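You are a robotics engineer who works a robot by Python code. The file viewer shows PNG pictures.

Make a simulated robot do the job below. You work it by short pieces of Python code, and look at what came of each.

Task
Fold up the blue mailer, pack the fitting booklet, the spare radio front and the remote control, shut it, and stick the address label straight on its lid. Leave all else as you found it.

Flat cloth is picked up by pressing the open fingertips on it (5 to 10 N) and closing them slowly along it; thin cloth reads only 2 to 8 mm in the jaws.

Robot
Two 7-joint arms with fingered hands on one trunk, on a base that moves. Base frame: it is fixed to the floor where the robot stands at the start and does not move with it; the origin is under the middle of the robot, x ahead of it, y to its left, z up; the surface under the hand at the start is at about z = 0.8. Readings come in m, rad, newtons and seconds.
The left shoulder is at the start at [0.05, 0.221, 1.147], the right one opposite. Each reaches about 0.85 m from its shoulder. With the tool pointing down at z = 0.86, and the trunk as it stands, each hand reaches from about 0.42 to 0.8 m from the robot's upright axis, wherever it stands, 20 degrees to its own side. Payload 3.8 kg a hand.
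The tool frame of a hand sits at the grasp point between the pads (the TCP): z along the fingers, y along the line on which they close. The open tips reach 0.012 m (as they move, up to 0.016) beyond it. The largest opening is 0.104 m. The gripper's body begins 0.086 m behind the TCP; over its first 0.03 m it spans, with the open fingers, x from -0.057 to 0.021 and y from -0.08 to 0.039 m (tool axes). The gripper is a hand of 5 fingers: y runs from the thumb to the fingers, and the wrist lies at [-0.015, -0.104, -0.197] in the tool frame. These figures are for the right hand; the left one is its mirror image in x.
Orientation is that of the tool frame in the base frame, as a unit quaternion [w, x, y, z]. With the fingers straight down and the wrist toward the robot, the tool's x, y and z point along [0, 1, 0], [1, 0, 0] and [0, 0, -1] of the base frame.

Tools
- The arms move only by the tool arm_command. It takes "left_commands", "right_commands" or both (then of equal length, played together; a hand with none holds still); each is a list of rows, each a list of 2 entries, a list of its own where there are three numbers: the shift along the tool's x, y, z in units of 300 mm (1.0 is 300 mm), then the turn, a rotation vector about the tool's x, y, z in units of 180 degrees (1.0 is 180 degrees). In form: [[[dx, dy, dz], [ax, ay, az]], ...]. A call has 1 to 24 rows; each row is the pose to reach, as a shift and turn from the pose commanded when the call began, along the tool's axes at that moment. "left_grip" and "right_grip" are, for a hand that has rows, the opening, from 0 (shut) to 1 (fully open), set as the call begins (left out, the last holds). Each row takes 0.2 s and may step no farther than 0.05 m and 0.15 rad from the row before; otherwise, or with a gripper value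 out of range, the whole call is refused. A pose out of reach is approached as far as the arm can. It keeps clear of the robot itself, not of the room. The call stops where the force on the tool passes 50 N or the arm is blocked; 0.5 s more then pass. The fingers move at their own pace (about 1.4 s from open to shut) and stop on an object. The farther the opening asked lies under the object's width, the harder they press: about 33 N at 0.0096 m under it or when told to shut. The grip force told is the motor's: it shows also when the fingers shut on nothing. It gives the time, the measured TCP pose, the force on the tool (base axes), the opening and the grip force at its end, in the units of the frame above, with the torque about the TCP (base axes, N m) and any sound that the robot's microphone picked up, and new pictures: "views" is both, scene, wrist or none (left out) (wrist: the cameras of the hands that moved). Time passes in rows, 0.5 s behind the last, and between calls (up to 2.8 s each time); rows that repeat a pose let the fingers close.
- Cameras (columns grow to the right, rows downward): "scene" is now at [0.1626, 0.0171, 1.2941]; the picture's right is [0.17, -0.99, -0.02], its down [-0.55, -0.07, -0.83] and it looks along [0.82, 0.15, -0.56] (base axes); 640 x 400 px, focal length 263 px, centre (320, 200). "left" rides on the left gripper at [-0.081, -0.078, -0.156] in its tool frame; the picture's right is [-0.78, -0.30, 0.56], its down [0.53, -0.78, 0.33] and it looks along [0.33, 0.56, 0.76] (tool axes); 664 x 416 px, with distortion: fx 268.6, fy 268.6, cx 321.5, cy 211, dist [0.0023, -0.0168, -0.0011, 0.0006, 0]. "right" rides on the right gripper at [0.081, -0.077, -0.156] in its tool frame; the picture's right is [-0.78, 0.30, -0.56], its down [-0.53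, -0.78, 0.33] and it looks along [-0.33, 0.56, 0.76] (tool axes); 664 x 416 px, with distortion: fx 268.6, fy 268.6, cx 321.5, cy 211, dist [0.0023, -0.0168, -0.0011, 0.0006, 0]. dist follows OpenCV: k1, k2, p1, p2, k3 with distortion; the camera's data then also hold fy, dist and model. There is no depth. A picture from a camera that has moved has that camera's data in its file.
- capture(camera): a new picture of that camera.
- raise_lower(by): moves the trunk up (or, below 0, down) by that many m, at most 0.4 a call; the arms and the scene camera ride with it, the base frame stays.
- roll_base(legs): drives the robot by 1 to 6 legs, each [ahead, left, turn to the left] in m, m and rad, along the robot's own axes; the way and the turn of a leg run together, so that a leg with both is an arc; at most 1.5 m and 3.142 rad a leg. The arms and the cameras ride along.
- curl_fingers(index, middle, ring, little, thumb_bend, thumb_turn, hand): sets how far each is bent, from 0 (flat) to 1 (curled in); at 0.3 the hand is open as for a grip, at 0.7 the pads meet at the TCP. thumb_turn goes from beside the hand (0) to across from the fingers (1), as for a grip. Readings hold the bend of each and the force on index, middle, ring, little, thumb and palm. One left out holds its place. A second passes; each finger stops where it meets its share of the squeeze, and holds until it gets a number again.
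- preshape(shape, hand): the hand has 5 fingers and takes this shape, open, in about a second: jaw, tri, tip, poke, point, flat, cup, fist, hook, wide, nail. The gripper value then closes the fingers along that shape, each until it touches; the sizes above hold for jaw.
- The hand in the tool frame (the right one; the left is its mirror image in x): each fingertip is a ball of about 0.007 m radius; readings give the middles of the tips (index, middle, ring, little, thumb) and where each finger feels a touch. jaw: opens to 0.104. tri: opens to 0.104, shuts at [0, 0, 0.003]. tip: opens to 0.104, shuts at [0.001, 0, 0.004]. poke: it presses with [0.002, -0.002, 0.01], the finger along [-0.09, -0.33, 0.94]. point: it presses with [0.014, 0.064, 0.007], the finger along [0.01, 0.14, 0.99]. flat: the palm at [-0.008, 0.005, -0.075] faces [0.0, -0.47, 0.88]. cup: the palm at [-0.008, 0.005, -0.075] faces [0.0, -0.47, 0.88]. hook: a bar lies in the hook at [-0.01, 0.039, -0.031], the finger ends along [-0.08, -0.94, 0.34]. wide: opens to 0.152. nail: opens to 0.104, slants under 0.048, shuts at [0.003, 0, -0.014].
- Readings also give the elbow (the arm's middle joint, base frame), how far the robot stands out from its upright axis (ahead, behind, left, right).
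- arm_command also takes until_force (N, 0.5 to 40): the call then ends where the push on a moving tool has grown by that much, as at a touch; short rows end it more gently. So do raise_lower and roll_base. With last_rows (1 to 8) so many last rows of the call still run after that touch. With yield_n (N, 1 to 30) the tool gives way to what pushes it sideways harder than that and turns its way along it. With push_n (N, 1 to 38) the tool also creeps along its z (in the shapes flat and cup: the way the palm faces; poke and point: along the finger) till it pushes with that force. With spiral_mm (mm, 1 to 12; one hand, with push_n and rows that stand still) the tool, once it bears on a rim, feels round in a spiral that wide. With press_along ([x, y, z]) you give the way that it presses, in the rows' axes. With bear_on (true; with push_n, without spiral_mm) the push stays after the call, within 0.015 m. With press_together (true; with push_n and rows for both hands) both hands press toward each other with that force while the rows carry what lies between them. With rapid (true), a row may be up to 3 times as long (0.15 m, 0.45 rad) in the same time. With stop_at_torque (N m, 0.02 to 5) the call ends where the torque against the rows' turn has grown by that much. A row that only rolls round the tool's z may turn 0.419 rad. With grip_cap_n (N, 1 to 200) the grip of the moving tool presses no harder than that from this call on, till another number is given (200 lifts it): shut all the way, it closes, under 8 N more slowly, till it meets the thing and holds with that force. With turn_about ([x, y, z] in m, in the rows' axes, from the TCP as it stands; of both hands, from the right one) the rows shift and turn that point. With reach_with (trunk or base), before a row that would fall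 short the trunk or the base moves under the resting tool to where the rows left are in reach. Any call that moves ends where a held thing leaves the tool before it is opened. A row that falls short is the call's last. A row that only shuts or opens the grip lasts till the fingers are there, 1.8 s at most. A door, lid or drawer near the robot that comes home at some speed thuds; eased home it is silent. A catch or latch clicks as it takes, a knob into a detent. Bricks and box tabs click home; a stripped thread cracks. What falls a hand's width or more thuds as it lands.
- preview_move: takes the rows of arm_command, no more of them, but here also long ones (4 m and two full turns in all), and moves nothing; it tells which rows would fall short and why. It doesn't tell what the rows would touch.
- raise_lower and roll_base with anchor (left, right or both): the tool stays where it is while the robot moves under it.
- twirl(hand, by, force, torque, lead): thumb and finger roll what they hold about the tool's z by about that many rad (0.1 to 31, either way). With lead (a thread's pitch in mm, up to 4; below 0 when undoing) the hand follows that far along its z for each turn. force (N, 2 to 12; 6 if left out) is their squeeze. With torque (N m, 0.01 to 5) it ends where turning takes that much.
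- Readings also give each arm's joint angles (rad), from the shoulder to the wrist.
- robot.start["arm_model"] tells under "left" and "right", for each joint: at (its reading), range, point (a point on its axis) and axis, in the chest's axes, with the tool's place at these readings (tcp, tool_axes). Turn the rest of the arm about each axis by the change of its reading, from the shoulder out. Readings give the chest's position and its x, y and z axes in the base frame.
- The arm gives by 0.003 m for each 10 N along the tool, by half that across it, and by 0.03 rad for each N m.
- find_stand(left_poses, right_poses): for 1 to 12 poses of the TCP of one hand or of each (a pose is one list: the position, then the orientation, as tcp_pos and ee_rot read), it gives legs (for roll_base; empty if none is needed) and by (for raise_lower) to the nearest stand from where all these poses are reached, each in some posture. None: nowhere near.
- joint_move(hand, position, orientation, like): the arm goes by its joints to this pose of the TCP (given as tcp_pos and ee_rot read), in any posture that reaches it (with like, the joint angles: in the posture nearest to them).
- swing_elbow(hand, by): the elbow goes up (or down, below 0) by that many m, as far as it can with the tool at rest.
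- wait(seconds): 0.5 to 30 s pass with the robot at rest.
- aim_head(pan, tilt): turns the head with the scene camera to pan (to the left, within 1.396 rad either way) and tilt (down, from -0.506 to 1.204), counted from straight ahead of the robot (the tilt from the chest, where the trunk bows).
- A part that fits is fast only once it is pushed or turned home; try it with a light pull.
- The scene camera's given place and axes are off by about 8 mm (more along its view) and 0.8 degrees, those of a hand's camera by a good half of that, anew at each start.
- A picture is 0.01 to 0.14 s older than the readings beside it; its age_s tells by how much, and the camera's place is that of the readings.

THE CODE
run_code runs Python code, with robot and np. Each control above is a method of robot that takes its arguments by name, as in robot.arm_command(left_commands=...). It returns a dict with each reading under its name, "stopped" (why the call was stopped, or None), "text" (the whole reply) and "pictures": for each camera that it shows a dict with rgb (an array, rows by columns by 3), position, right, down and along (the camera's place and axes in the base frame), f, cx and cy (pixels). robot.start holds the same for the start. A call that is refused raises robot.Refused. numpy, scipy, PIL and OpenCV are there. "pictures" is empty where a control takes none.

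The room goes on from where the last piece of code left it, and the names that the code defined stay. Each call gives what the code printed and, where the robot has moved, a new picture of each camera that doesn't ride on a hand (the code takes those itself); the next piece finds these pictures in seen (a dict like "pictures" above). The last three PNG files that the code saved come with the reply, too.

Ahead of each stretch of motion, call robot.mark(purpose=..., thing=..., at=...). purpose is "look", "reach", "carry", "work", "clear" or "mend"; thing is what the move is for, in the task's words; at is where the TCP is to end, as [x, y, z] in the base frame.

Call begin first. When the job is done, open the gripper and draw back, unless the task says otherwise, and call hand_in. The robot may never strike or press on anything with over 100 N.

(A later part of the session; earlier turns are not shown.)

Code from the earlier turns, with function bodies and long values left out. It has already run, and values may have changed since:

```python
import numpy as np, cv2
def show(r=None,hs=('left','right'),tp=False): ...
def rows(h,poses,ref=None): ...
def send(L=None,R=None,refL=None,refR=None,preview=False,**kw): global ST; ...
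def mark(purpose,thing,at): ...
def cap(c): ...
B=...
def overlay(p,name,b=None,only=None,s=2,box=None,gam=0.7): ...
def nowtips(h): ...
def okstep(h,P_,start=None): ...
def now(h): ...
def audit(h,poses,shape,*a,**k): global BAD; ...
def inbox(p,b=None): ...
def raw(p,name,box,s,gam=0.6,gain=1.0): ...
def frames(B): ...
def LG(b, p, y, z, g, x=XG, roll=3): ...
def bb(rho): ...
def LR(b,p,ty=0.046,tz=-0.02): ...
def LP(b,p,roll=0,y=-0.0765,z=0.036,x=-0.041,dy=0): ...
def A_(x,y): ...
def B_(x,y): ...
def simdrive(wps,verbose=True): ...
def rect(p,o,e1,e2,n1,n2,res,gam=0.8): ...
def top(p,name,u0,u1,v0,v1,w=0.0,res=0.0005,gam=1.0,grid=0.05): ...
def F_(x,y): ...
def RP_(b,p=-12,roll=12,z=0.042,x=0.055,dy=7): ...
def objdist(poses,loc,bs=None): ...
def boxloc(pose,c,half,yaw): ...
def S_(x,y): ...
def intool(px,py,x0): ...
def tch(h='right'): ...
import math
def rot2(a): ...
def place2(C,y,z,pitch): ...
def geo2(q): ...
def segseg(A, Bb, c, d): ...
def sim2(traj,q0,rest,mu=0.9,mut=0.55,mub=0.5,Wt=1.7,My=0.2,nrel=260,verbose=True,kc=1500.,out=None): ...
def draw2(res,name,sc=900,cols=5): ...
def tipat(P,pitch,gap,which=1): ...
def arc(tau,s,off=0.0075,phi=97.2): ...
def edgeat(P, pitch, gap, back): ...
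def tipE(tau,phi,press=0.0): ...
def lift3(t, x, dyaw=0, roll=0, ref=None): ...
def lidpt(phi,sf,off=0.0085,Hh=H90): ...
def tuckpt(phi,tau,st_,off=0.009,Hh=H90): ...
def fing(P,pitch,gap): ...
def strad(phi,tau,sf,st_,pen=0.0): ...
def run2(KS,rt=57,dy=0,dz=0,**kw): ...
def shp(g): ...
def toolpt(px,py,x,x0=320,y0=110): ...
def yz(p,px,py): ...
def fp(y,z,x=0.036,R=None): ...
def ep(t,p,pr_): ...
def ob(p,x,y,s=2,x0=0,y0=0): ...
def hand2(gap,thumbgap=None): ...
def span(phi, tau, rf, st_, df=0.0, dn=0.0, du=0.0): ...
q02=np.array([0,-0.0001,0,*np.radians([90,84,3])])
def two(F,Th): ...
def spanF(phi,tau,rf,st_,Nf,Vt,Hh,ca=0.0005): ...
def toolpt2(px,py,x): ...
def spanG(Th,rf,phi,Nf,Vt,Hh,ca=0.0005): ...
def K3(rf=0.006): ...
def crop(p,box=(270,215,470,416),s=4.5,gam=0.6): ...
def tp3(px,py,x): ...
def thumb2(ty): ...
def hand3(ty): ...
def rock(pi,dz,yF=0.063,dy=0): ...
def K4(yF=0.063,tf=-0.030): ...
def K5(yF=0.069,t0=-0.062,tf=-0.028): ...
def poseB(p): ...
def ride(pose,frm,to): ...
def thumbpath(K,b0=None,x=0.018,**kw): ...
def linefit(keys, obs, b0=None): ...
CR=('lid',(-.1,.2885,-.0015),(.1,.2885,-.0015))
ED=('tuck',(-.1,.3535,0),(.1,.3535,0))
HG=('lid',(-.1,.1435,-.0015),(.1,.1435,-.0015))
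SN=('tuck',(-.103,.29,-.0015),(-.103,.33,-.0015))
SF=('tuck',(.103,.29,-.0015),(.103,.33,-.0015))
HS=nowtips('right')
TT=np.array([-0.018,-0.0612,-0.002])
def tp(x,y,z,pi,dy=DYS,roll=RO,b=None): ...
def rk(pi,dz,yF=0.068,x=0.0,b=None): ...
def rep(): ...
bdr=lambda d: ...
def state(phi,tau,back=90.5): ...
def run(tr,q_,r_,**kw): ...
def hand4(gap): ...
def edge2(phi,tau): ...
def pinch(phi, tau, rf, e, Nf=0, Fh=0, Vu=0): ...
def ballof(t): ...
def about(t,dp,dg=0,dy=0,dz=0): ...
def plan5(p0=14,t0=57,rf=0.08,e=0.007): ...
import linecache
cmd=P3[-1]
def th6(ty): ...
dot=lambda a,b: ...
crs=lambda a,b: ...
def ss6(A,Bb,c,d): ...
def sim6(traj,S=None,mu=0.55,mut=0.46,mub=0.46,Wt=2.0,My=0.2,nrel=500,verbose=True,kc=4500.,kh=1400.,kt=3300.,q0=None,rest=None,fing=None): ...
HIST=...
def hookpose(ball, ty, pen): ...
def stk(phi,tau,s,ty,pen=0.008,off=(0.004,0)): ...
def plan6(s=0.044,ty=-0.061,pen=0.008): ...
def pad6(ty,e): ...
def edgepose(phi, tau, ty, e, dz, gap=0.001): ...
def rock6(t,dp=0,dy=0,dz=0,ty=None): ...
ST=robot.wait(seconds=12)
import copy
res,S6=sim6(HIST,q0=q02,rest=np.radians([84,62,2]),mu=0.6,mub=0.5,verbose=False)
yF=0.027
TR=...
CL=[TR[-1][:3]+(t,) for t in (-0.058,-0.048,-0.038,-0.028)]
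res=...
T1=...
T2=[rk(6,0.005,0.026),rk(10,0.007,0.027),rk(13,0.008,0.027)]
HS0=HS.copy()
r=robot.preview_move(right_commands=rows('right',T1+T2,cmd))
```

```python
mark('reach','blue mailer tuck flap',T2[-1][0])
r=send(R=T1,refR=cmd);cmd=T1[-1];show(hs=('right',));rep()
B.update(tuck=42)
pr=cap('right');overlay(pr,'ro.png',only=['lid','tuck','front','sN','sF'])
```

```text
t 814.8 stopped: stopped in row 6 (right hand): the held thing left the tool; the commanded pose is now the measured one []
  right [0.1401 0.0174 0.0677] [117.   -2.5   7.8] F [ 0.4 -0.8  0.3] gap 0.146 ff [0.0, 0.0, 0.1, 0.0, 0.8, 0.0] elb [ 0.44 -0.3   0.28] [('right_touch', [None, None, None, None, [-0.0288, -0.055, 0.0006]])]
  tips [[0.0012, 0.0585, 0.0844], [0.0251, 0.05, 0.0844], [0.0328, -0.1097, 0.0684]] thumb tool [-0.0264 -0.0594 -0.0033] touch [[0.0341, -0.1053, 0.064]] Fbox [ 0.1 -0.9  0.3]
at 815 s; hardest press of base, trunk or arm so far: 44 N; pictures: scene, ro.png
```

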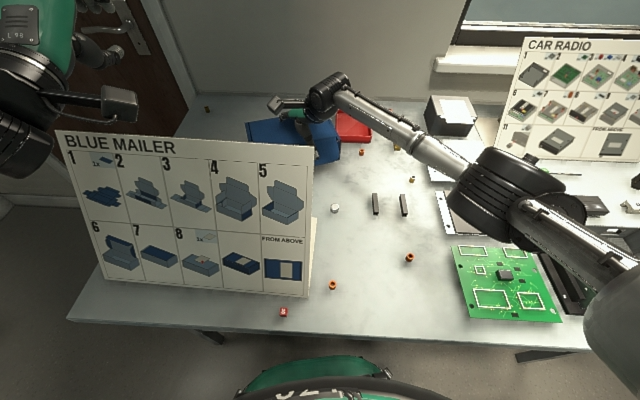

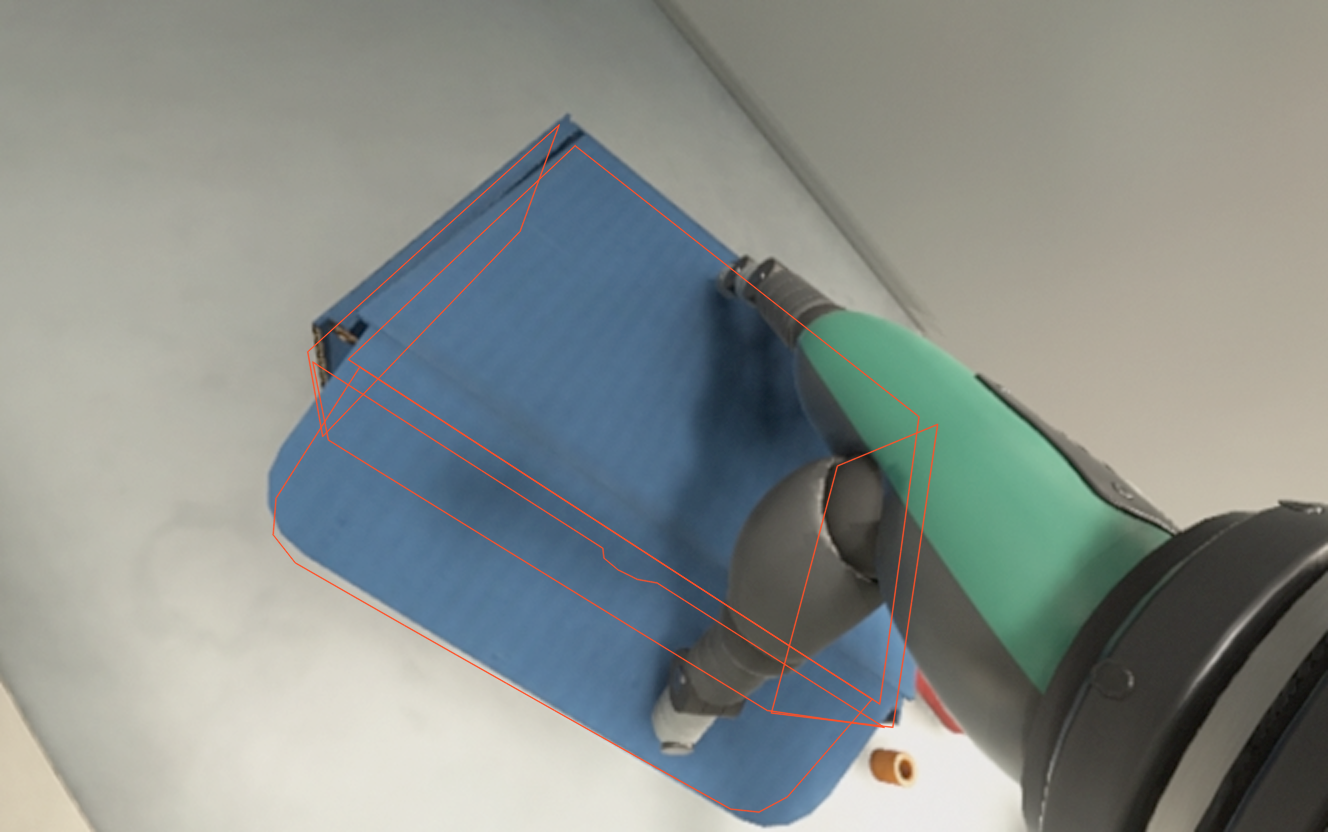

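```python
SNT=('sN',(-.188,-.07,-.0015),(-.188,.07,-.0015));SNF=('sN',(-.12,-.0765,-.0015),(-.18,-.0765,-.0015))
obs=[ob(pr,330,574)+ED,ob(pr,700,791)+ED,ob(pr,310,404)+SN,ob(pr,850,761)+SF,ob(pr,620,164)+HG,ob(pr,720,245)+HG,ob(pr,340,299)+SNT,ob(pr,540,137)+SNT,ob(pr,317,355)+SNF,ob(pr,420,354)+CR,ob(pr,620,490)+CR]
b_=linefit(['u','v','yaw','lid','tuck'],obs)
overlay(pr,'ro.png',b=b_,only=['lid','tuck','front','sN','sF'])
print(inbox(np.array([b_['u'],b_['v'],0])))
```

```text
{'u': np.float64(0.1177), 'v': np.float64(0.0731), 'yaw': np.float64(20.0347), 'lid': np.float64(82.7682), 'tuck': np.float64(33.7505)} [ 0.2 -0.3 -0.4 -0.4  0.2  0.2 -1.5  0.6  0.4  0.4 -0.2]
[-0.00132719  0.00640701 -0.0015    ]
at 815 s; hardest press of base, trunk or arm so far: 44 N; pictures: ro.png
```

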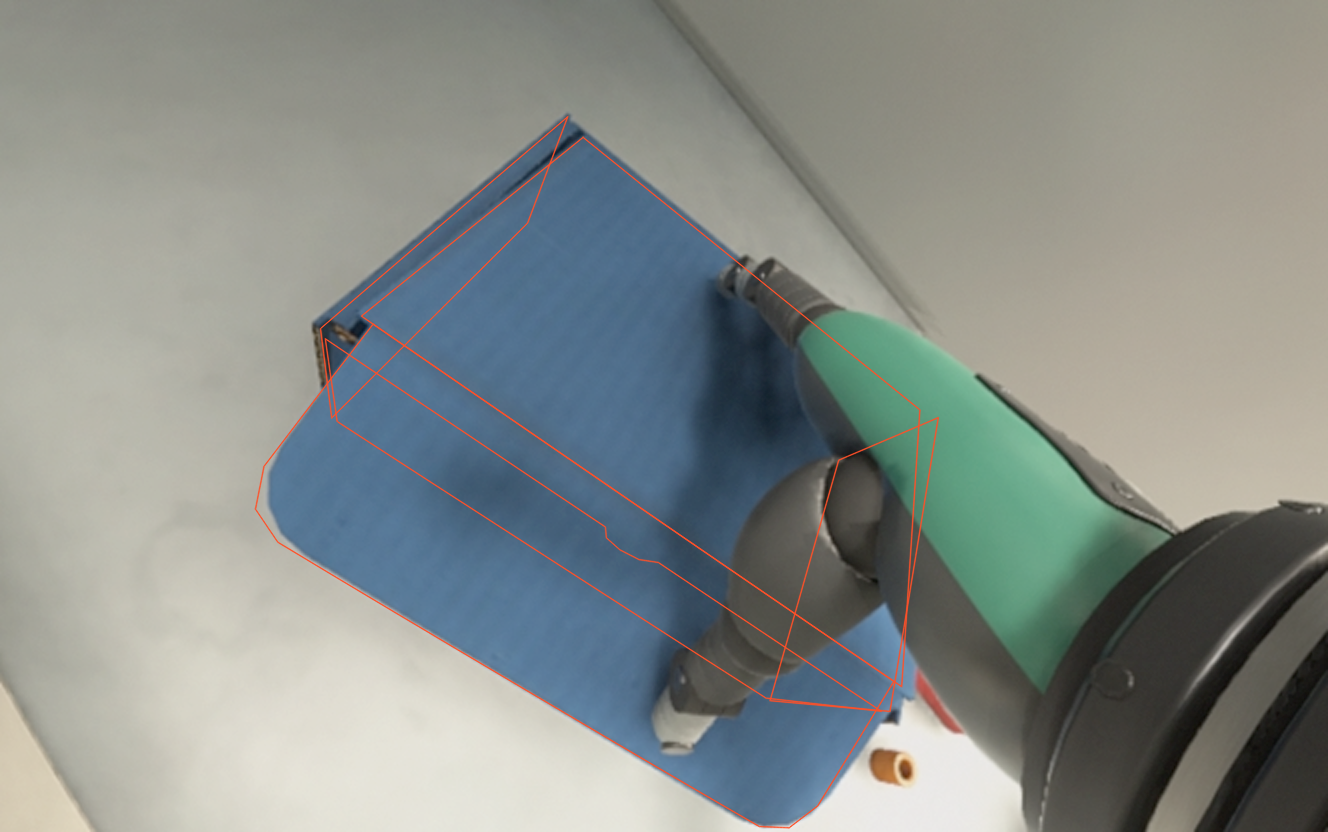

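```python
B.update(b_);Rb=frames(B)['base'][:3,:3]; bx,by,bz=Rb.T;rep()
def stageA(yF,p,dz,tys=(-0.056,-0.046,-0.036,-0.026),t0=-0.064):
    TR=[rock(p_,dz_,yF)+(t0,) for p_,dz_ in ((-2,-0.002),(p*0.6,dz*0.6),(p,dz))]
    return TR+[TR[-1][:3]+(t,) for t in tys]
for mu,My in ((0.46,0.24),(0.6,0.28)):
  for yF,p,dz in ((0.021,10,0.010),(0.021,12,0.016),(0.016,11,0.016)):
    print('mu',mu,yF,p,dz)
    res,S7=sim6(stageA(yF,p,dz),q0=state(6,32),rest=np.radians([84,70,26]),mu=mu,mub=0.5,My=My)
draw2(res,'a.png',cols=7)
```

```text
tips [[0.0017, 0.0521, 0.0844], [0.0258, 0.044, 0.0844], [0.0359, -0.1156, 0.0684]] thumb tool [-0.0264 -0.0594 -0.0033] touch [[0.0372, -0.1111, 0.064]] Fbox [ 0.1 -0.9  0.3]
mu 0.46 0.021 10 0.01
0 hand -85 65 p-2 t-64 | ty -64 ball -148 75 fy 22 Y -0.1 rho -0.0 phi 5 tau 32 tip -129 54 F 0.2 1.7 ['fd-lid92 1.8/0.0']
1 hand -82 42 p6 t-64 | ty -64 ball -145 46 fy 22 Y 0.0 rho -0.1 phi 2 tau 32 tip -128 41 F -0.7 5.1 ['fd-lid93 5.0/0.8', 'wall 0.7/-0.2']
2 hand -80 31 p10 t-64 | ty -64 ball -142 33 fy 22 Y 0.0 rho -0.1 phi 2 tau 32 tip -128 41 F -1.2 7.6 ['fd-lid93 7.6/1.4', 'wall 1.5/-0.5']
3 hand -80 31 p10 t-56 | ty -57 ball -135 29 fy 21 Y 0.2 rho -0.2 phi 2 tau 33 tip -127 40 F -2.4 7.9 ['fd-lid92 8.6/-2.3', 'tm-tuck65 0.0/0.0', 'td-tuck65 4.9/0.7', 'wall 3.4/1.6']
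4 hand -80 31 p10 t-46 | ty -48 ball -126 28 fy 21 Y 0.5 rho -0.4 phi 3 tau 37 tip -122 39 F -3.2 7.8 ['fd-lid88 11.8/-5.4', 'td-tuck65 9.8/1.2', 'wall 0.4/0.2']
5 hand -80 31 p10 t-36 | ty -39 ball -116 30 fy 21 Y 0.5 rho -0.4 phi 5 tau 43 tip -115 41 F -3.1 8.8 ['fd-lid84 14.4/-6.6', 'td-tuck65 12.0/-0.3', 'wall 0.3/0.1']
6 hand -80 31 p10 t-26 | ty -29 ball -105 33 fy 23 Y 0.3 rho -0.5 phi 8 tau 52 tip -106 43 F -1.9 9.9 ['fd-lid81 18.4/-8.4', 'td-tuck65 14.4/-2.4']
mu 0.46 0.021 12 0.016
0 hand -85 65 p-2 t-64 | ty -64 ball -148 75 fy 22 Y -0.1 rho -0.0 phi 5 tau 32 tip -129 54 F 0.2 1.7 ['fd-lid92 1.8/0.0']
1 hand -81 36 p7 t-64 | ty -64 ball -144 41 fy 22 Y 0.1 rho -0.1 phi 2 tau 32 tip -128 41 F -1.2 7.5 ['fd-lid93 7.5/1.4', 'wall 1.5/-0.4']
2 hand -78 21 p12 t-64 | ty -65 ball -141 25 fy 22 Y 0.1 rho -0.1 phi 2 tau 32 tip -128 41 F -2.3 12.1 ['fd-lid93 10.8/1.1', 'tm-tuck65 1.7/-0.8', 'wall 4.6/-1.2']
3 hand -78 21 p12 t-56 | ty -57 ball -133 21 fy 21 Y 0.2 rho -0.2 phi 2 tau 38 tip -124 37 F -3.4 12.1 ['fd-lid92 12.5/-2.1', 'tm-tuck65 4.7/1.5', 'td-tuck65 1.0/0.4', 'wall 8.6/4.3']
4 hand -78 21 p12 t-46 | ty -48 ball -124 21 fy 21 Y 0.5 rho -0.5 phi 3 tau 42 tip -121 34 F -3.9 11.1 ['fd-lid90 16.5/-6.3', 'tm-tuck65 3.4/1.6', 'td-tuck65 8.4/2.7', 'wall 2.8/1.4']
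5 hand -78 21 p12 t-36 | ty -39 ball -112 22 fy 24 Y 0.3 rho -0.6 phi 6 tau 51 tip -112 36 F -1.5 11.6 ['fd-lid89 20.0/-9.0', 'tm-tuck65 1.5/0.4', 'td-tuck65 13.2/1.6']
6 hand -78 21 p12 t-26 | ty -29 ball -100 26 fy 25 Y 0.1 rho -0.6 phi 9 tau 61 tip -104 39 F -0.3 12.9 ['fm-lid71 1.4/0.4', 'fd-lid89 22.4/-9.3', 'td-tuck65 15.7/-1.6']
mu 0.46 0.016 11 0.016
0 hand -90 65 p-2 t-64 | ty -64 ball -153 75 fy 17 Y -0.1 rho 0.0 phi 5 tau 32 tip -129 53 F 0.3 1.9 ['fd-lid87 1.9/-0.1']
1 hand -87 37 p7 t-64 | ty -64 ball -149 43 fy 17 Y 0.0 rho -0.1 phi 2 tau 32 tip -128 41 F -1.1 7.6 ['fd-lid88 7.6/1.3', 'wall 1.8/-0.6']
2 hand -84 23 p11 t-64 | ty -64 ball -145 27 fy 18 Y 0.1 rho -0.2 phi 2 tau 30 tip -128 42 F -1.7 11.6 ['fd-lid88 11.5/2.1', 'wall 3.0/-1.3']
3 hand -84 23 p11 t-56 | ty -56 ball -137 24 fy 17 Y 0.2 rho -0.2 phi 2 tau 31 tip -128 42 F -2.6 11.7 ['fd-lid88 12.3/-0.5', 'tm-tuck65 3.4/0.7', 'wall 3.7/-0.7']
4 hand -84 23 p11 t-46 | ty -48 ball -130 23 fy 16 Y 0.5 rho -0.4 phi 2 tau 34 tip -126 40 F -3.9 11.1 ['fd-lid86 15.7/-6.4', 'tm-tuck65 7.1/3.3', 'td-tuck65 3.8/0.9', 'wall 2.3/1.1']
5 hand -84 23 p11 t-36 | ty -39 ball -120 24 fy 16 Y 0.6 rho -0.5 phi 4 tau 38 tip -121 41 F -3.9 11.5 ['fd-lid82 18.4/-8.4', 'tm-tuck65 6.6/3.0', 'td-tuck65 7.8/0.7', 'wall 1.3/0.6']
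6 hand -84 23 p11 t-26 | ty -29 ball -109 27 fy 17 Y 0.6 rho -0.6 phi 5 tau 42 tip -115 42 F -3.7 12.3 ['fd-lid78 20.9/-9.6', 'tm-tuck65 5.4/1.5', 'td-tuck65 11.7/-1.1', 'wall 1.2/0.6']
mu 0.6 0.021 10 0.01
0 hand -85 65 p-2 t-64 | ty -64 ball -148 75 fy 22 Y -0.1 rho -0.0 phi 5 tau 32 tip -129 54 F 0.1 1.8 ['fd-lid92 1.8/0.1']
1 hand -82 42 p6 t-64 | ty -64 ball -145 46 fy 22 Y 0.0 rho -0.1 phi 2 tau 32 tip -128 41 F -0.7 5.1 ['fd-lid93 5.0/0.9', 'wall 0.5/-0.1']
2 hand -80 31 p10 t-64 | ty -64 ball -142 33 fy 22 Y 0.1 rho -0.1 phi 2 tau 31 tip -128 41 F -1.2 7.6 ['fd-lid93 7.6/1.4', 'wall 1.3/-0.4']
3 hand -80 31 p10 t-56 | ty -57 ball -135 29 fy 21 Y 0.2 rho -0.2 phi 2 tau 33 tip -127 40 F -2.5 7.9 ['fd-lid92 8.6/-2.4', 'tm-tuck65 0.3/0.2', 'td-tuck65 4.8/0.6', 'wall 3.3/1.4']
4 hand -80 31 p10 t-46 | ty -49 ball -126 28 fy 21 Y 0.3 rho -0.4 phi 3 tau 39 tip -122 39 F -2.5 7.7 ['fd-lid90 12.5/-7.5', 'td-tuck65 11.4/1.6']
5 hand -80 31 p10 t-36 | ty -39 ball -115 30 fy 23 Y 0.2 rho -0.4 phi 7 tau 49 tip -113 41 F -1.3 8.8 ['fd-lid88 16.4/-9.8', 'td-tuck65 14.4/0.2']
6 hand -80 31 p10 t-26 | ty -29 ball -103 33 fy 24 Y 0.1 rho -0.5 phi 10 tau 61 tip -104 44 F -0.4 10.5 ['fd-lid88 20.5/-9.2', 'td-tuck65 15.2/-2.0']
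mu 0.6 0.021 12 0.016
0 hand -85 65 p-2 t-64 | ty -64 ball -148 75 fy 22 Y -0.1 rho -0.0 phi 5 tau 32 tip -129 54 F 0.1 1.8 ['fd-lid92 1.8/0.1']
1 hand -81 36 p7 t-64 | ty -64 ball -144 41 fy 22 Y 0.1 rho -0.1 phi 2 tau 31 tip -128 41 F -1.2 7.5 ['fd-lid93 7.5/1.5', 'wall 1.3/-0.4']
2 hand -78 21 p12 t-64 | ty -65 ball -140 25 fy 22 Y 0.1 rho -0.1 phi 2 tau 32 tip -128 41 F -2.3 12.1 ['fd-lid93 10.8/1.4', 'tm-tuck65 1.4/-0.9', 'wall 4.5/-0.8']
3 hand -78 21 p12 t-56 | ty -57 ball -133 21 fy 21 Y 0.3 rho -0.2 phi 2 tau 37 tip -124 37 F -3.5 12.2 ['fd-lid92 12.3/-2.1', 'tm-tuck65 4.9/1.1', 'td-tuck65 1.1/0.5', 'wall 8.9/4.5']
4 hand -78 21 p12 t-46 | ty -48 ball -124 21 fy 21 Y 0.6 rho -0.5 phi 3 tau 42 tip -121 35 F -4.1 11.2 ['fd-lid90 16.5/-6.7', 'tm-tuck65 3.9/2.3', 'td-tuck65 8.1/2.1', 'wall 2.7/1.3']
5 hand -78 21 p12 t-36 | ty -39 ball -112 22 fy 23 Y 0.4 rho -0.6 phi 5 tau 51 tip -113 36 F -2.0 11.6 ['fd-lid89 20.1/-9.6', 'tm-tuck65 2.2/1.2', 'td-tuck65 13.1/1.2']
6 hand -78 21 p12 t-26 | ty -29 ball -101 25 fy 25 Y 0.1 rho -0.6 phi 8 tau 60 tip -105 39 F -0.6 12.7 ['fm-lid70 1.0/0.2', 'fd-lid89 22.7/-10.4', 'tm-tuck65 0.6/-0.4', 'td-tuck65 16.9/-1.5']
mu 0.6 0.016 11 0.016
0 hand -90 65 p-2 t-64 | ty -64 ball -153 75 fy 17 Y -0.1 rho -0.0 phi 5 tau 32 tip -129 54 F 0.2 2.0 ['fd-lid87 2.0/0.0']
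1 hand -87 37 p7 t-64 | ty -64 ball -149 43 fy 17 Y 0.0 rho -0.1 phi 2 tau 31 tip -128 41 F -1.2 7.6 ['fd-lid88 7.6/1.4', 'wall 1.6/-0.5']
2 hand -84 23 p11 t-64 | ty -64 ball -145 27 fy 18 Y 0.1 rho -0.2 phi 2 tau 31 tip -128 42 F -1.9 11.6 ['fd-lid88 11.6/2.2', 'wall 2.9/-1.2']
3 hand -84 23 p11 t-56 | ty -56 ball -137 24 fy 17 Y 0.2 rho -0.2 phi 2 tau 31 tip -128 42 F -2.6 11.7 ['fd-lid88 12.3/0.0', 'tm-tuck65 2.9/0.9', 'wall 3.2/-0.6']
4 hand -84 23 p11 t-46 | ty -48 ball -130 23 fy 16 Y 0.5 rho -0.4 phi 2 tau 33 tip -127 40 F -4.2 11.2 ['fd-lid86 15.5/-6.2', 'tm-tuck65 7.1/3.2', 'td-tuck65 3.9/0.7', 'wall 2.6/1.3']
5 hand -84 23 p11 t-36 | ty -39 ball -118 24 fy 18 Y 0.4 rho -0.6 phi 5 tau 41 tip -119 41 F -2.3 11.5 ['fd-lid84 19.9/-11.1', 'tm-tuck65 7.1/4.2', 'td-tuck65 8.6/0.6']
6 hand -84 23 p11 t-26 | ty -29 ball -106 27 fy 20 Y 0.1 rho -0.6 phi 8 tau 51 tip -111 43 F -0.8 12.5 ['fd-lid83 24.0/-12.5', 'tm-tuck65 5.8/2.7', 'td-tuck65 12.8/-0.9']
at 815 s; hardest press of base, trunk or arm so far: 44 N; pictures: a.png
```

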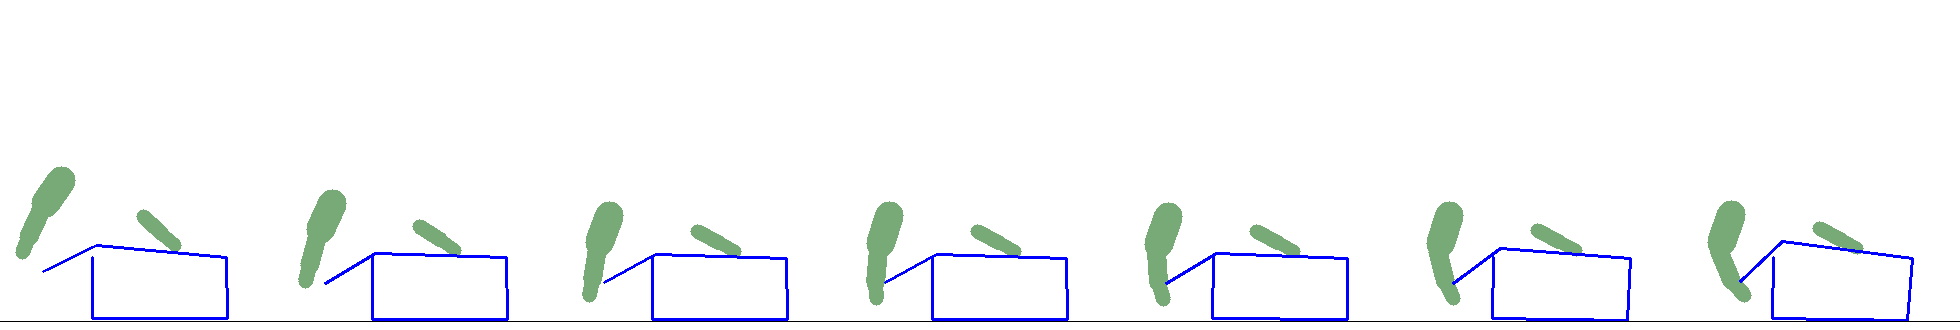

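```python
def stageA(yF,p,dz,tys=(-0.052,-0.043,-0.034,-0.025),t0=-0.061):
    TR=[rock(p_,dz_,yF)+(t0,) for p_,dz_ in ((-3,-0.002),(p*0.6,dz*0.7),(p,dz))]
    return TR+[TR[-1][:3]+(t,) for t in tys]
for mu,My in ((0.46,0.24),(0.6,0.28)):
  for yF,p,dz in ((0.027,13,0.013),(0.032,14,0.013),(0.037,15,0.013)):
    print('mu',mu,yF,p,dz)
    res,S7=sim6(stageA(yF,p,dz),q0=state(6,32),rest=np.radians([84,70,26]),mu=mu,mub=0.5,My=My)
draw2(res,'a.png',cols=7)
```

```text
mu 0.46 0.027 13 0.013
0 hand -79 67 p-3 t-61 | ty -61 ball -140 74 fy 28 Y -0.0 rho -0.0 phi 5 tau 32 tip -129 55 F 0.0 1.6 ['fd-lid98 1.6/0.1']
1 hand -75 36 p8 t-61 | ty -62 ball -136 38 fy 27 Y 0.1 rho -0.0 phi 2 tau 33 tip -127 40 F -1.9 7.8 ['fd-lid98 6.5/0.1', 'td-tuck65 2.1/-0.9', 'wall 4.4/1.1']
2 hand -71 23 p13 t-61 | ty -63 ball -132 23 fy 27 Y 0.2 rho 0.0 phi 2 tau 40 tip -122 34 F -2.7 10.9 ['fd-lid98 8.3/-0.2', 'tm-tuck65 1.2/-0.6', 'td-tuck65 2.6/-1.2', 'wall 13.0/6.4']
3 hand -71 23 p13 t-52 | ty -54 ball -123 20 fy 26 Y 0.3 rho -0.3 phi 3 tau 47 tip -118 31 F -3.7 10.1 ['fd-lid97 11.9/-3.9', 'td-tuck65 8.4/0.3', 'wall 9.7/4.8']
4 hand -71 23 p13 t-43 | ty -46 ball -114 20 fy 27 Y 0.5 rho -0.5 phi 4 tau 54 tip -111 30 F -2.9 9.5 ['fd-lid96 15.7/-6.4', 'td-tuck65 11.9/1.5', 'wall 1.7/0.8']
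5 hand -71 23 p13 t-34 | ty -37 ball -103 22 fy 29 Y 0.3 rho -0.5 phi 7 tau 66 tip -101 32 F -1.3 10.4 ['fd-lid96 18.1/-6.1', 'td-tuck65 11.8/0.6', 'wall 0.5/0.2']
6 hand -71 23 p13 t-25 | ty -28 ball -94 26 fy 29 Y 0.3 rho -0.6 phi 10 tau 75 tip -95 35 F -1.6 11.7 ['fm-lid77 1.4/0.3', 'fd-lid96 19.4/-4.9', 'td-tuck65 12.6/-0.9', 'wall 2.1/1.0']
mu 0.46 0.032 14 0.013
0 hand -74 67 p-3 t-61 | ty -61 ball -134 74 fy 33 Y -0.0 rho -0.0 phi 6 tau 32 tip -129 56 F 0.2 1.5 ['fd-lid102 1.5/-0.0']
1 hand -70 35 p8 t-61 | ty -63 ball -132 37 fy 32 Y 0.2 rho 0.0 phi 2 tau 39 tip -123 36 F -2.3 8.3 ['fd-lid103 6.2/-0.2', 'td-tuck65 3.1/-1.4', 'wall 8.9/4.4']
2 hand -66 21 p14 t-61 | ty -63 ball -128 21 fy 32 Y 0.3 rho 0.0 phi 2 tau 46 tip -119 31 F -3.3 11.2 ['fd-lid102 8.4/-1.3', 'td-tuck65 5.2/-2.4', 'wall 18.0/9.0']
3 hand -66 21 p14 t-52 | ty -54 ball -119 18 fy 31 Y 0.4 rho -0.2 phi 3 tau 53 tip -113 27 F -4.4 10.8 ['fd-lid101 11.5/-4.6', 'td-tuck65 9.5/-1.1', 'wall 19.8/9.9']
4 hand -66 21 p14 t-43 | ty -46 ball -110 18 fy 31 Y 0.7 rho -0.5 phi 5 tau 61 tip -107 26 F -4.3 9.8 ['fd-lid101 15.4/-5.9', 'td-tuck65 12.4/0.5', 'wall 10.5/5.2']
5 hand -66 21 p14 t-34 | ty -38 ball -101 19 fy 31 Y 0.8 rho -1.0 phi 6 tau 69 tip -100 26 F -4.3 10.1 ['fd-lid100 18.4/-7.3', 'td-tuck65 15.4/-0.8', 'wall 15.7/7.5']
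6 hand -66 21 p14 t-25 | ty -30 ball -95 21 fy 30 Y 1.2 rho -2.2 phi 8 tau 71 tip -98 25 F -6.2 11.2 ['fm-lid78 0.4/-0.2', 'fd-lid97 21.2/-9.7', 'td-tuck65 20.1/-5.8', 'wall 31.8/13.3']
mu 0.46 0.037 15 0.013
0 hand -69 67 p-3 t-61 | ty -61 ball -130 74 fy 38 Y -0.0 rho -0.0 phi 6 tau 32 tip -129 57 F 0.1 1.2 ['fd-lid107 1.2/0.0']
1 hand -64 34 p9 t-61 | ty -63 ball -127 36 fy 37 Y 0.2 rho 0.2 phi 2 tau 43 tip -120 32 F -2.3 9.1 ['fd-lid108 4.8/0.1', 'td-tuck65 4.5/-2.0', 'wall 16.1/7.9']
2 hand -60 19 p15 t-61 | ty -64 ball -124 19 fy 36 Y 0.3 rho 0.1 phi 2 tau 50 tip -115 28 F -3.8 11.8 ['fd-lid107 7.9/-2.5', 'td-tuck65 7.1/-3.2', 'wall 28.0/13.9']
3 hand -60 19 p15 t-52 | ty -55 ball -115 16 fy 34 Y 0.9 rho -0.0 phi 3 tau 56 tip -111 25 F -6.6 12.0 ['fd-lid104 10.4/-4.8', 'td-tuck65 11.5/-3.6', 'wall 40.4/20.2']
4 hand -60 19 p15 t-43 | ty -46 ball -106 16 fy 34 Y 7.9 rho -0.1 phi 3 tau 57 tip -110 25 F -6.3 11.5 ['fd-lid97 12.2/-5.6', 'td-tuck65 11.8/-4.4', 'wall 34.4/17.2']
5 hand -60 19 p15 t-34 | ty -38 ball -97 17 fy 35 Y 14.5 rho -0.3 phi 4 tau 58 tip -109 25 F -6.0 10.9 ['fd-lid91 14.8/-6.8', 'td-tuck65 13.5/-4.4', 'wall 26.6/13.3']
6 hand -60 19 p15 t-25 | ty -29 ball -88 19 fy 36 Y 15.8 rho -0.7 phi 6 tau 66 tip -103 25 F -5.3 10.2 ['fd-lid89 19.6/-7.2', 'td-tuck65 16.4/-3.5', 'wall 15.7/7.8']
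mu 0.6 0.027 13 0.013
0 hand -79 67 p-3 t-61 | ty -61 ball -139 74 fy 28 Y -0.1 rho -0.0 phi 6 tau 32 tip -129 56 F 0.2 1.7 ['fd-lid97 1.7/0.0']
1 hand -75 36 p8 t-61 | ty -62 ball -136 38 fy 27 Y 0.1 rho -0.0 phi 2 tau 33 tip -127 40 F -1.9 7.9 ['fd-lid98 6.3/0.2', 'td-tuck65 2.1/-1.2', 'wall 4.4/0.8']
2 hand -71 23 p13 t-61 | ty -63 ball -133 23 fy 27 Y 0.2 rho 0.1 phi 2 tau 40 tip -123 35 F -2.7 11.1 ['fd-lid98 7.9/-0.1', 'tm-tuck65 1.2/-0.7', 'td-tuck65 2.8/-1.6', 'wall 13.6/6.7']
3 hand -71 23 p13 t-52 | ty -54 ball -124 20 fy 26 Y 0.3 rho -0.2 phi 3 tau 46 tip -118 31 F -3.9 10.4 ['fd-lid97 11.6/-4.2', 'td-tuck65 8.7/-0.3', 'wall 11.3/5.6']
4 hand -71 23 p13 t-43 | ty -46 ball -115 20 fy 27 Y 0.6 rho -0.5 phi 4 tau 53 tip -112 29 F -3.6 9.5 ['fd-lid96 15.7/-6.9', 'td-tuck65 12.9/1.2', 'wall 2.3/1.1']
5 hand -71 23 p13 t-34 | ty -37 ball -104 22 fy 29 Y 0.3 rho -0.5 phi 7 tau 64 tip -103 32 F -1.7 10.3 ['fd-lid95 18.3/-7.1', 'td-tuck65 13.0/0.2', 'wall 0.7/0.3']
6 hand -71 23 p13 t-25 | ty -28 ball -94 25 fy 29 Y 0.3 rho -0.6 phi 10 tau 74 tip -95 35 F -1.8 11.6 ['fm-lid77 1.3/0.3', 'fd-lid95 19.7/-5.7', 'td-tuck65 13.4/-1.4', 'wall 1.9/0.9']
mu 0.6 0.032 14 0.013
0 hand -74 67 p-3 t-61 | ty -61 ball -134 74 fy 33 Y -0.0 rho -0.0 phi 6 tau 32 tip -129 57 F 0.1 1.5 ['fd-lid102 1.5/0.0']
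1 hand -70 35 p8 t-61 | ty -63 ball -132 37 fy 32 Y 0.2 rho 0.1 phi 2 tau 39 tip -124 36 F -2.3 8.5 ['fd-lid103 5.8/-0.1', 'td-tuck65 3.2/-1.9', 'wall 9.5/4.6']
2 hand -66 21 p14 t-61 | ty -63 ball -128 21 fy 31 Y 0.3 rho 0.1 phi 2 tau 45 tip -119 31 F -3.4 11.5 ['fd-lid102 7.9/-1.2', 'td-tuck65 5.3/-3.2', 'wall 19.5/9.7']
3 hand -66 21 p14 t-52 | ty -54 ball -119 18 fy 31 Y 0.4 rho -0.1 phi 3 tau 52 tip -114 27 F -4.6 11.1 ['fd-lid101 11.0/-5.0', 'td-tuck65 10.0/-1.9', 'wall 22.7/11.3']
4 hand -66 21 p14 t-43 | ty -47 ball -111 17 fy 31 Y 0.7 rho -0.4 phi 4 tau 59 tip -108 26 F -4.9 10.1 ['fd-lid100 15.1/-7.2', 'td-tuck65 13.9/-0.5', 'wall 15.6/7.8']
5 hand -66 21 p14 t-34 | ty -38 ball -102 19 fy 31 Y 0.8 rho -0.8 phi 6 tau 68 tip -101 26 F -4.7 10.0 ['fd-lid100 18.5/-8.1', 'td-tuck65 16.5/-1.1', 'wall 16.3/8.0']
6 hand -66 21 p14 t-25 | ty -31 ball -95 21 fy 31 Y 1.0 rho -1.9 phi 7 tau 71 tip -98 25 F -5.3 10.5 ['fm-lid80 0.5/-0.3', 'fd-lid98 21.9/-13.2', 'td-tuck65 22.9/-6.2', 'wall 37.0/16.2']
mu 0.6 0.037 15 0.013
0 hand -69 67 p-3 t-61 | ty -61 ball -130 74 fy 38 Y -0.0 rho -0.0 phi 6 tau 32 tip -129 57 F 0.1 1.3 ['fd-lid107 1.3/0.0']
1 hand -64 34 p9 t-61 | ty -63 ball -127 37 fy 37 Y 0.2 rho 0.3 phi 2 tau 43 tip -121 33 F -2.2 9.5 ['fd-lid108 4.1/0.4', 'td-tuck65 4.9/-2.9', 'wall 17.5/8.6']
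2 hand -60 19 p15 t-61 | ty -64 ball -124 19 fy 36 Y 0.3 rho 0.2 phi 2 tau 50 tip -116 28 F -3.9 12.2 ['fd-lid107 7.2/-2.5', 'td-tuck65 7.2/-4.3', 'wall 30.3/14.9']
3 hand -60 19 p15 t-52 | ty -55 ball -116 16 fy 34 Y 0.8 rho 0.1 phi 2 tau 56 tip -111 24 F -6.5 12.4 ['fd-lid104 9.7/-5.8', 'td-tuck65 12.1/-4.7', 'wall 46.8/23.4']
4 hand -60 19 p15 t-43 | ty -47 ball -107 16 fy 34 Y 7.1 rho -0.0 phi 3 tau 57 tip -110 24 F -6.5 11.8 ['fd-lid98 11.8/-7.1', 'td-tuck65 13.0/-5.6', 'wall 41.9/20.9']
5 hand -60 19 p15 t-34 | ty -38 ball -98 17 fy 34 Y 13.3 rho -0.2 phi 3 tau 58 tip -109 25 F -6.1 11.1 ['fd-lid92 14.7/-8.8', 'td-tuck65 15.1/-5.6', 'wall 34.6/17.3']
6 hand -60 19 p15 t-25 | ty -30 ball -89 18 fy 35 Y 14.9 rho -0.5 phi 5 tau 65 tip -103 24 F -5.6 10.0 ['fd-lid90 19.9/-10.5', 'td-tuck65 19.2/-5.2', 'wall 26.1/13.1']
at 815 s; hardest press of base, trunk or arm so far: 44 N; pictures: a.png
```

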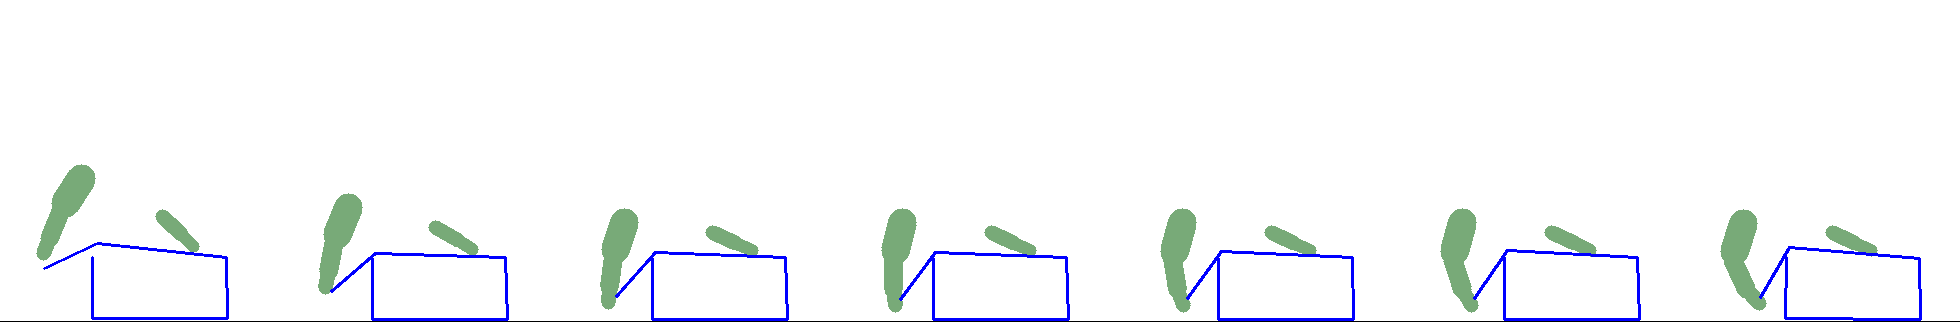

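```python
T2=[rk(-2.5,-0.005,0.040),rk(-2,-0.003,0.028),rk(1,0.002,0.024),rk(5,0.007,0.024),rk(8.5,0.010,0.024),rk(11,0.0115,0.024),rk(12,0.012,0.024)]
print(okstep('right',T2))
r=send(R=T2);cmd=T2[-1];show(hs=('right',));rep()
B.update(tuck=40,lid=87)
pr=cap('right');overlay(pr,'ro.png',only=['lid','tuck','front','sN','sF'])
```

```text
True
t 816.8 stopped: None []
  right [ 0.1374 -0.0004  0.033 ] [115.9  13.1   7.6] F [ 1.6 -2.5  6.7] gap 0.1471 ff [2.2, 1.9, 0.1, 1.4, 1.7, 0.1] elb [ 0.49 -0.32  0.23] [('right_touch', [[0.0108, 0.0964, -0.0204], [-0.0114, 0.1088, -0.0201], None, [-0.0464, 0.0759, -0.0337], [-0.0223, -0.0476, -0.0143]])]
  tips [[-0.0, 0.0273, 0.0787], [0.0246, 0.0215, 0.0804], [0.0257, -0.1315, 0.018]] thumb tool [-0.028  -0.0594 -0.0037] touch [[-0.0209, 0.0124, 0.0744], [0.0001, 0.0267, 0.0739], [0.0389, -0.0046, 0.075], [0.0209, -0.1229, 0.0316]] Fbox [ 0.7 -2.9  6.7]
at 817 s; hardest press of base, trunk or arm so far: 44 N; pictures: scene, ro.png
```

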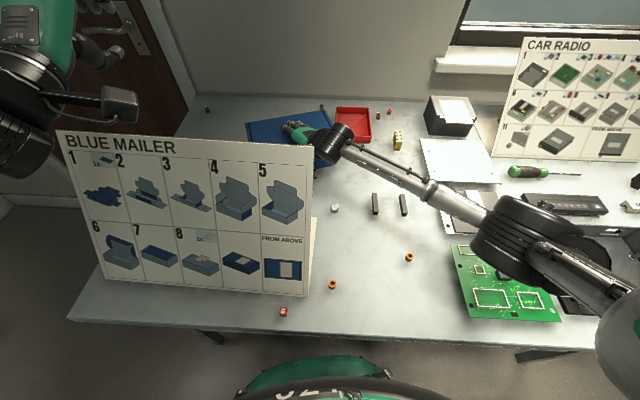

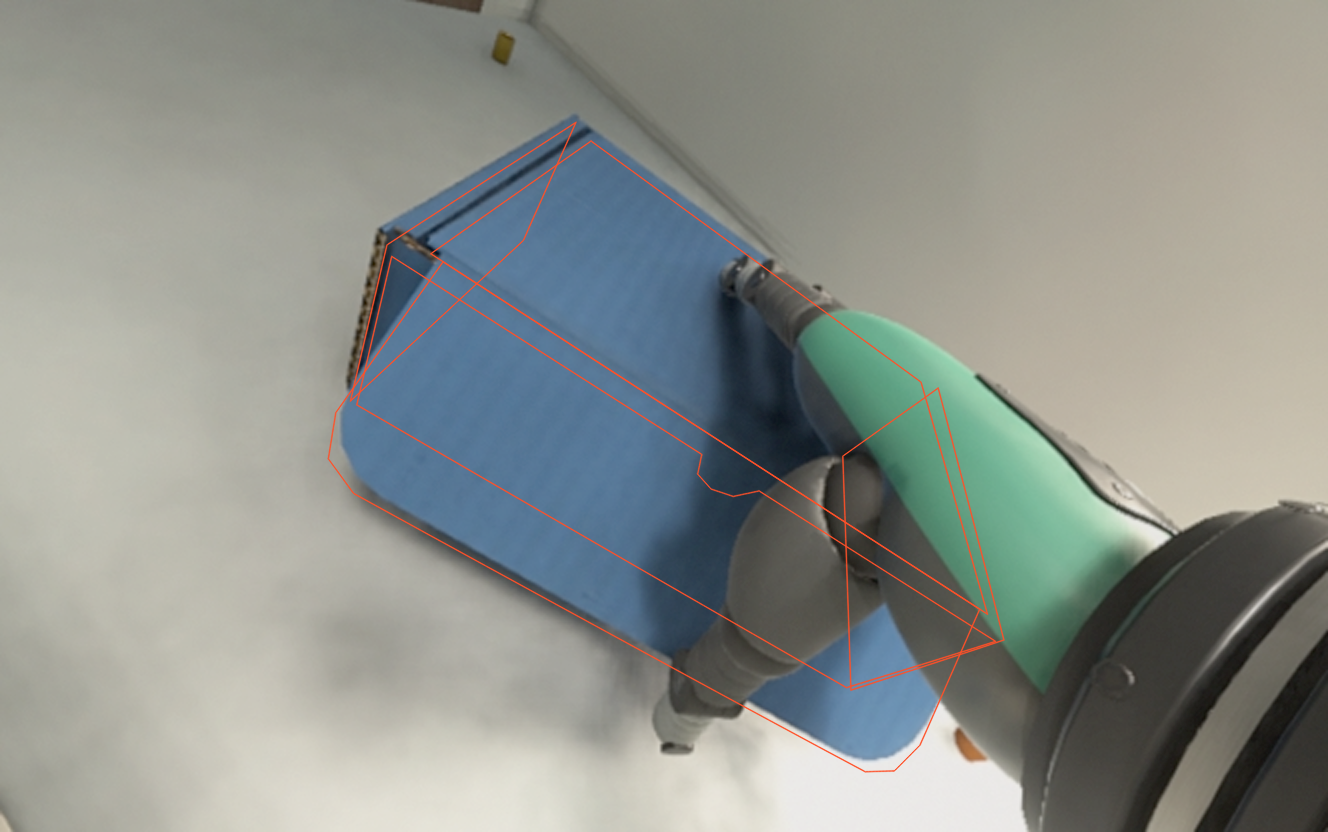

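```python
mark('work','blue mailer tuck flap',cmd[0])
ST=robot.curl_fingers(middle=0.08,ring=0.08,thumb_bend=0.4,hand='right');show(hs=('right',));rep();print(ST['right_bend'],nowtips('right'))
B.update(tuck=55,lid=85)
pr=cap('right');raw(pr,'r.png',(0,0,664,416),2)
```

```text
t 817.7 stopped: None []
  right [0.1381 0.0024 0.035 ] [116.   14.1   7.8] F [ 1.5 -0.3  8.5] gap 0.145 ff [0.0, 4.7, 5.4, 0.0, 4.7, 0.0] elb [ 0.49 -0.33  0.23] [('right_mean force', [0.77, -1.13, 7.39]), ('right_touch', [None, [-0.0115, 0.1063, -0.0172], [-0.0323, 0.0987, -0.0221], None, [-0.0242, -0.0476, -0.0119]])]
  tips [[0.0015, 0.0281, 0.0789], [0.0222, 0.02, 0.078], [0.0259, -0.1284, 0.0203]] thumb tool [-0.0266 -0.0584 -0.0046] touch [[0.0017, 0.0267, 0.0741], [0.0235, 0.0203, 0.0741], [0.0239, -0.1198, 0.0302]] Fbox [ 1.3 -0.8  8.5]
[0.0, 0.0, 0.0, 0.0, 0.26, 1.0] [[ 0.0124  0.0963 -0.0238]
 [-0.0107  0.1089 -0.0215]
 [-0.0304  0.0994 -0.0257]
 [-0.0448  0.0769 -0.0371]
 [-0.0266 -0.0584 -0.0046]]
at 818 s; hardest press of base, trunk or arm so far: 44 N; pictures: scene, r.png
```

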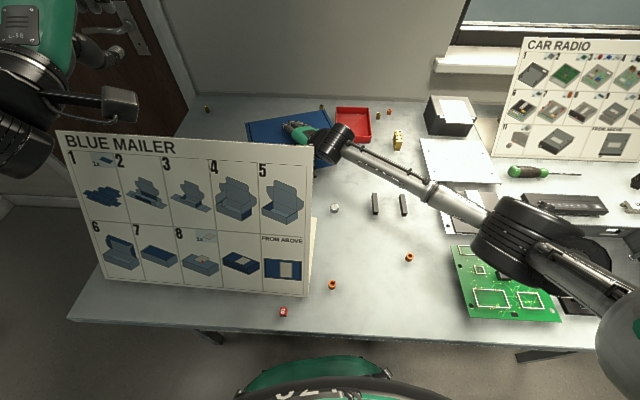

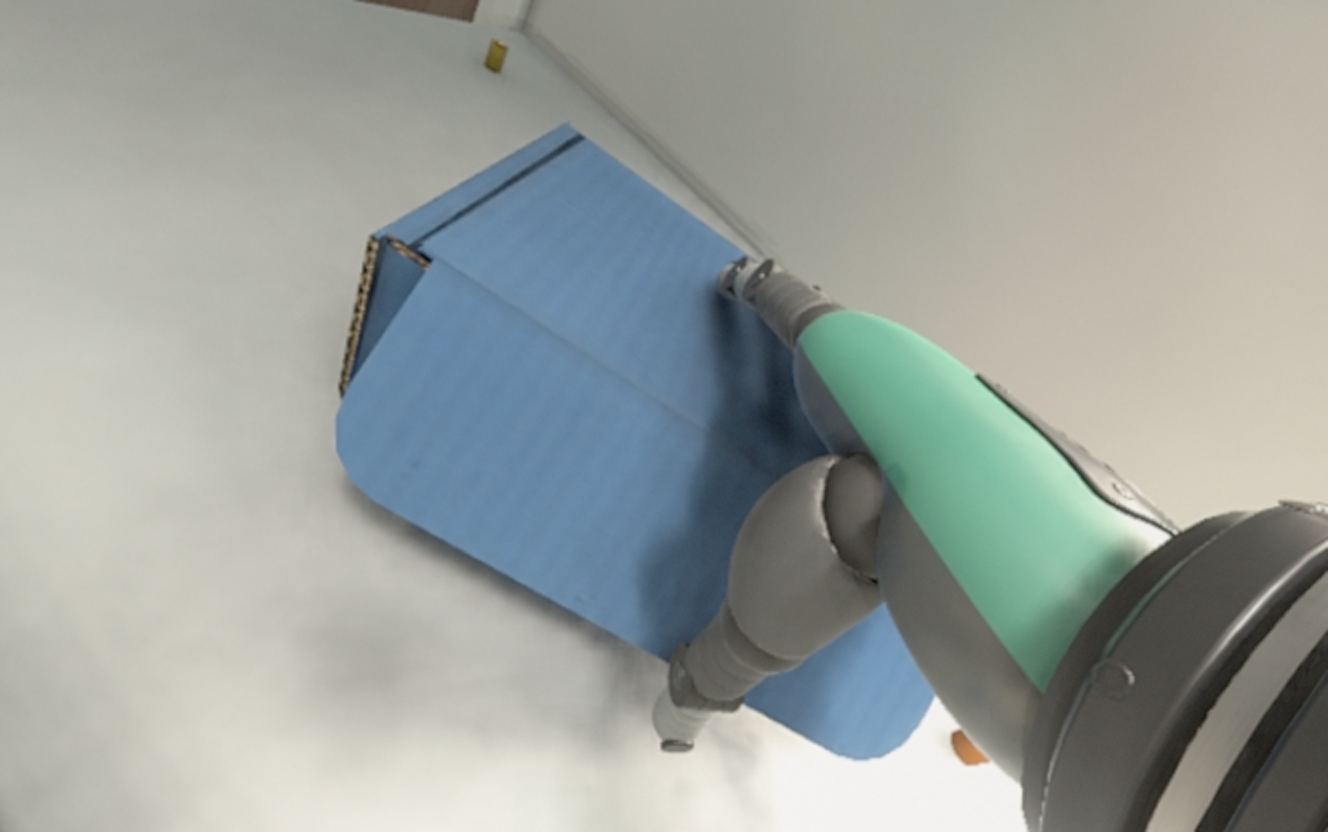

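```python
print(ST['text'])
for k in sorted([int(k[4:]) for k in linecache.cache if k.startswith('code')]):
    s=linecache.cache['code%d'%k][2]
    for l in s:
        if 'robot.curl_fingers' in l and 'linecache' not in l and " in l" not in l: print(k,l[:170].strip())
```

```text
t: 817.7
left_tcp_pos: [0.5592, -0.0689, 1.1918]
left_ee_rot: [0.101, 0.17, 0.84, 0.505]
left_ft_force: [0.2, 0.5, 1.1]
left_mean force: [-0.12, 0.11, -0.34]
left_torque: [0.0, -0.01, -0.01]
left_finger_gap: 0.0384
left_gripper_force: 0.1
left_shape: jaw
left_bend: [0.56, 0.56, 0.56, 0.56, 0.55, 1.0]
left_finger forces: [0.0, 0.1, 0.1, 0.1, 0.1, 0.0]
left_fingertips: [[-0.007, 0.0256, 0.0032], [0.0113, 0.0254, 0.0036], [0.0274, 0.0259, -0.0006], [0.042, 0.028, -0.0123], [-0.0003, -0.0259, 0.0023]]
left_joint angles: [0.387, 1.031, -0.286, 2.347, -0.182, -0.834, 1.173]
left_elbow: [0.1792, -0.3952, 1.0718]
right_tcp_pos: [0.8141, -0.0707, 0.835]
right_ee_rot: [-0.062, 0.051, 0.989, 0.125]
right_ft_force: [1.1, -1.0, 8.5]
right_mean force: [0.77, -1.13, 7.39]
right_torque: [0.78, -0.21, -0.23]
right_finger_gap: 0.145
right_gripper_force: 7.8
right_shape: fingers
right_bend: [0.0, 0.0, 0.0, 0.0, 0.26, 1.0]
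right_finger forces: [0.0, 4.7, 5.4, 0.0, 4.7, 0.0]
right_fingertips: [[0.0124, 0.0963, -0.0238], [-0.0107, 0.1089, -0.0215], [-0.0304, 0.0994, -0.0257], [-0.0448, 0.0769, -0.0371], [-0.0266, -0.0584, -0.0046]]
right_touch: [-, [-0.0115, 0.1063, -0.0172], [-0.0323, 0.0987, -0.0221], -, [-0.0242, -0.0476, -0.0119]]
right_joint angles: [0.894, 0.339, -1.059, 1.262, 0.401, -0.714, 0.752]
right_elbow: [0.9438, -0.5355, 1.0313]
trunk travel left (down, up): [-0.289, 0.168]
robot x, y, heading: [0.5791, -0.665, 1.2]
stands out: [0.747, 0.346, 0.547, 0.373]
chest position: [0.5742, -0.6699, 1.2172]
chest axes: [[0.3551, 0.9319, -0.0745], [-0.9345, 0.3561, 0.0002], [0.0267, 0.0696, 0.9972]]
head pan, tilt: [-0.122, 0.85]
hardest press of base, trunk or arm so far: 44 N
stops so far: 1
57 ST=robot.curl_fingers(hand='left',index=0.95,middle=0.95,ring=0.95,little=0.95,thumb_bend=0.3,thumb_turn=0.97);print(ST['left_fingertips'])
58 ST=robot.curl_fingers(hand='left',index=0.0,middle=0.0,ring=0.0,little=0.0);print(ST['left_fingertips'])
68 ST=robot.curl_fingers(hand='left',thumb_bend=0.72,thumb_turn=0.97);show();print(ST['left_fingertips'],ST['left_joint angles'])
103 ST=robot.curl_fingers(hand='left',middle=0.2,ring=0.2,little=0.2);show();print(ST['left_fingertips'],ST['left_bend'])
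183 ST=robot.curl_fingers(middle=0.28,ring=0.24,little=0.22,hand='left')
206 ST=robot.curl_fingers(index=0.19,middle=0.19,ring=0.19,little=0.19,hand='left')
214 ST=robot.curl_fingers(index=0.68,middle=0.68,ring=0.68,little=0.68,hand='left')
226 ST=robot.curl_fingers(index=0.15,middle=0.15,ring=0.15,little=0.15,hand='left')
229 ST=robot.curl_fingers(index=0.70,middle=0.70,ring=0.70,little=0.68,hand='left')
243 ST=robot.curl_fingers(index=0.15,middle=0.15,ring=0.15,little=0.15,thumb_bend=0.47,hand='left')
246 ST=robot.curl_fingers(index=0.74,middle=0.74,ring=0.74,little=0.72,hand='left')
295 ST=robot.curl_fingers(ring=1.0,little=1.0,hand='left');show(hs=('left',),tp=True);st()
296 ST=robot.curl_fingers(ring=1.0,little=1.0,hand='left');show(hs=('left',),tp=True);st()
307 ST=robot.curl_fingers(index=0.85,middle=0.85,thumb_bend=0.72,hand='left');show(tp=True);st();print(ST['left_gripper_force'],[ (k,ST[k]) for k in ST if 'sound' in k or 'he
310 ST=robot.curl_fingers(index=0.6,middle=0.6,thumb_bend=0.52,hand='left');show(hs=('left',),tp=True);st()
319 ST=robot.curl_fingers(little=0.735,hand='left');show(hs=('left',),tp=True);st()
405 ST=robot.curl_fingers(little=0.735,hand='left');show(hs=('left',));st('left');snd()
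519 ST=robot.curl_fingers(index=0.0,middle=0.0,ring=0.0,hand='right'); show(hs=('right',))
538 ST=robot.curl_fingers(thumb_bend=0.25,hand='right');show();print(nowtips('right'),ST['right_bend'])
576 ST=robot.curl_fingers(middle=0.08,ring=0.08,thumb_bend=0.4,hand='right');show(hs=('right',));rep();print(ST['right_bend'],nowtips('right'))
at 818 s; hardest press of base, trunk or arm so far: 44 N; pictures: none, as the robot has not moved
```

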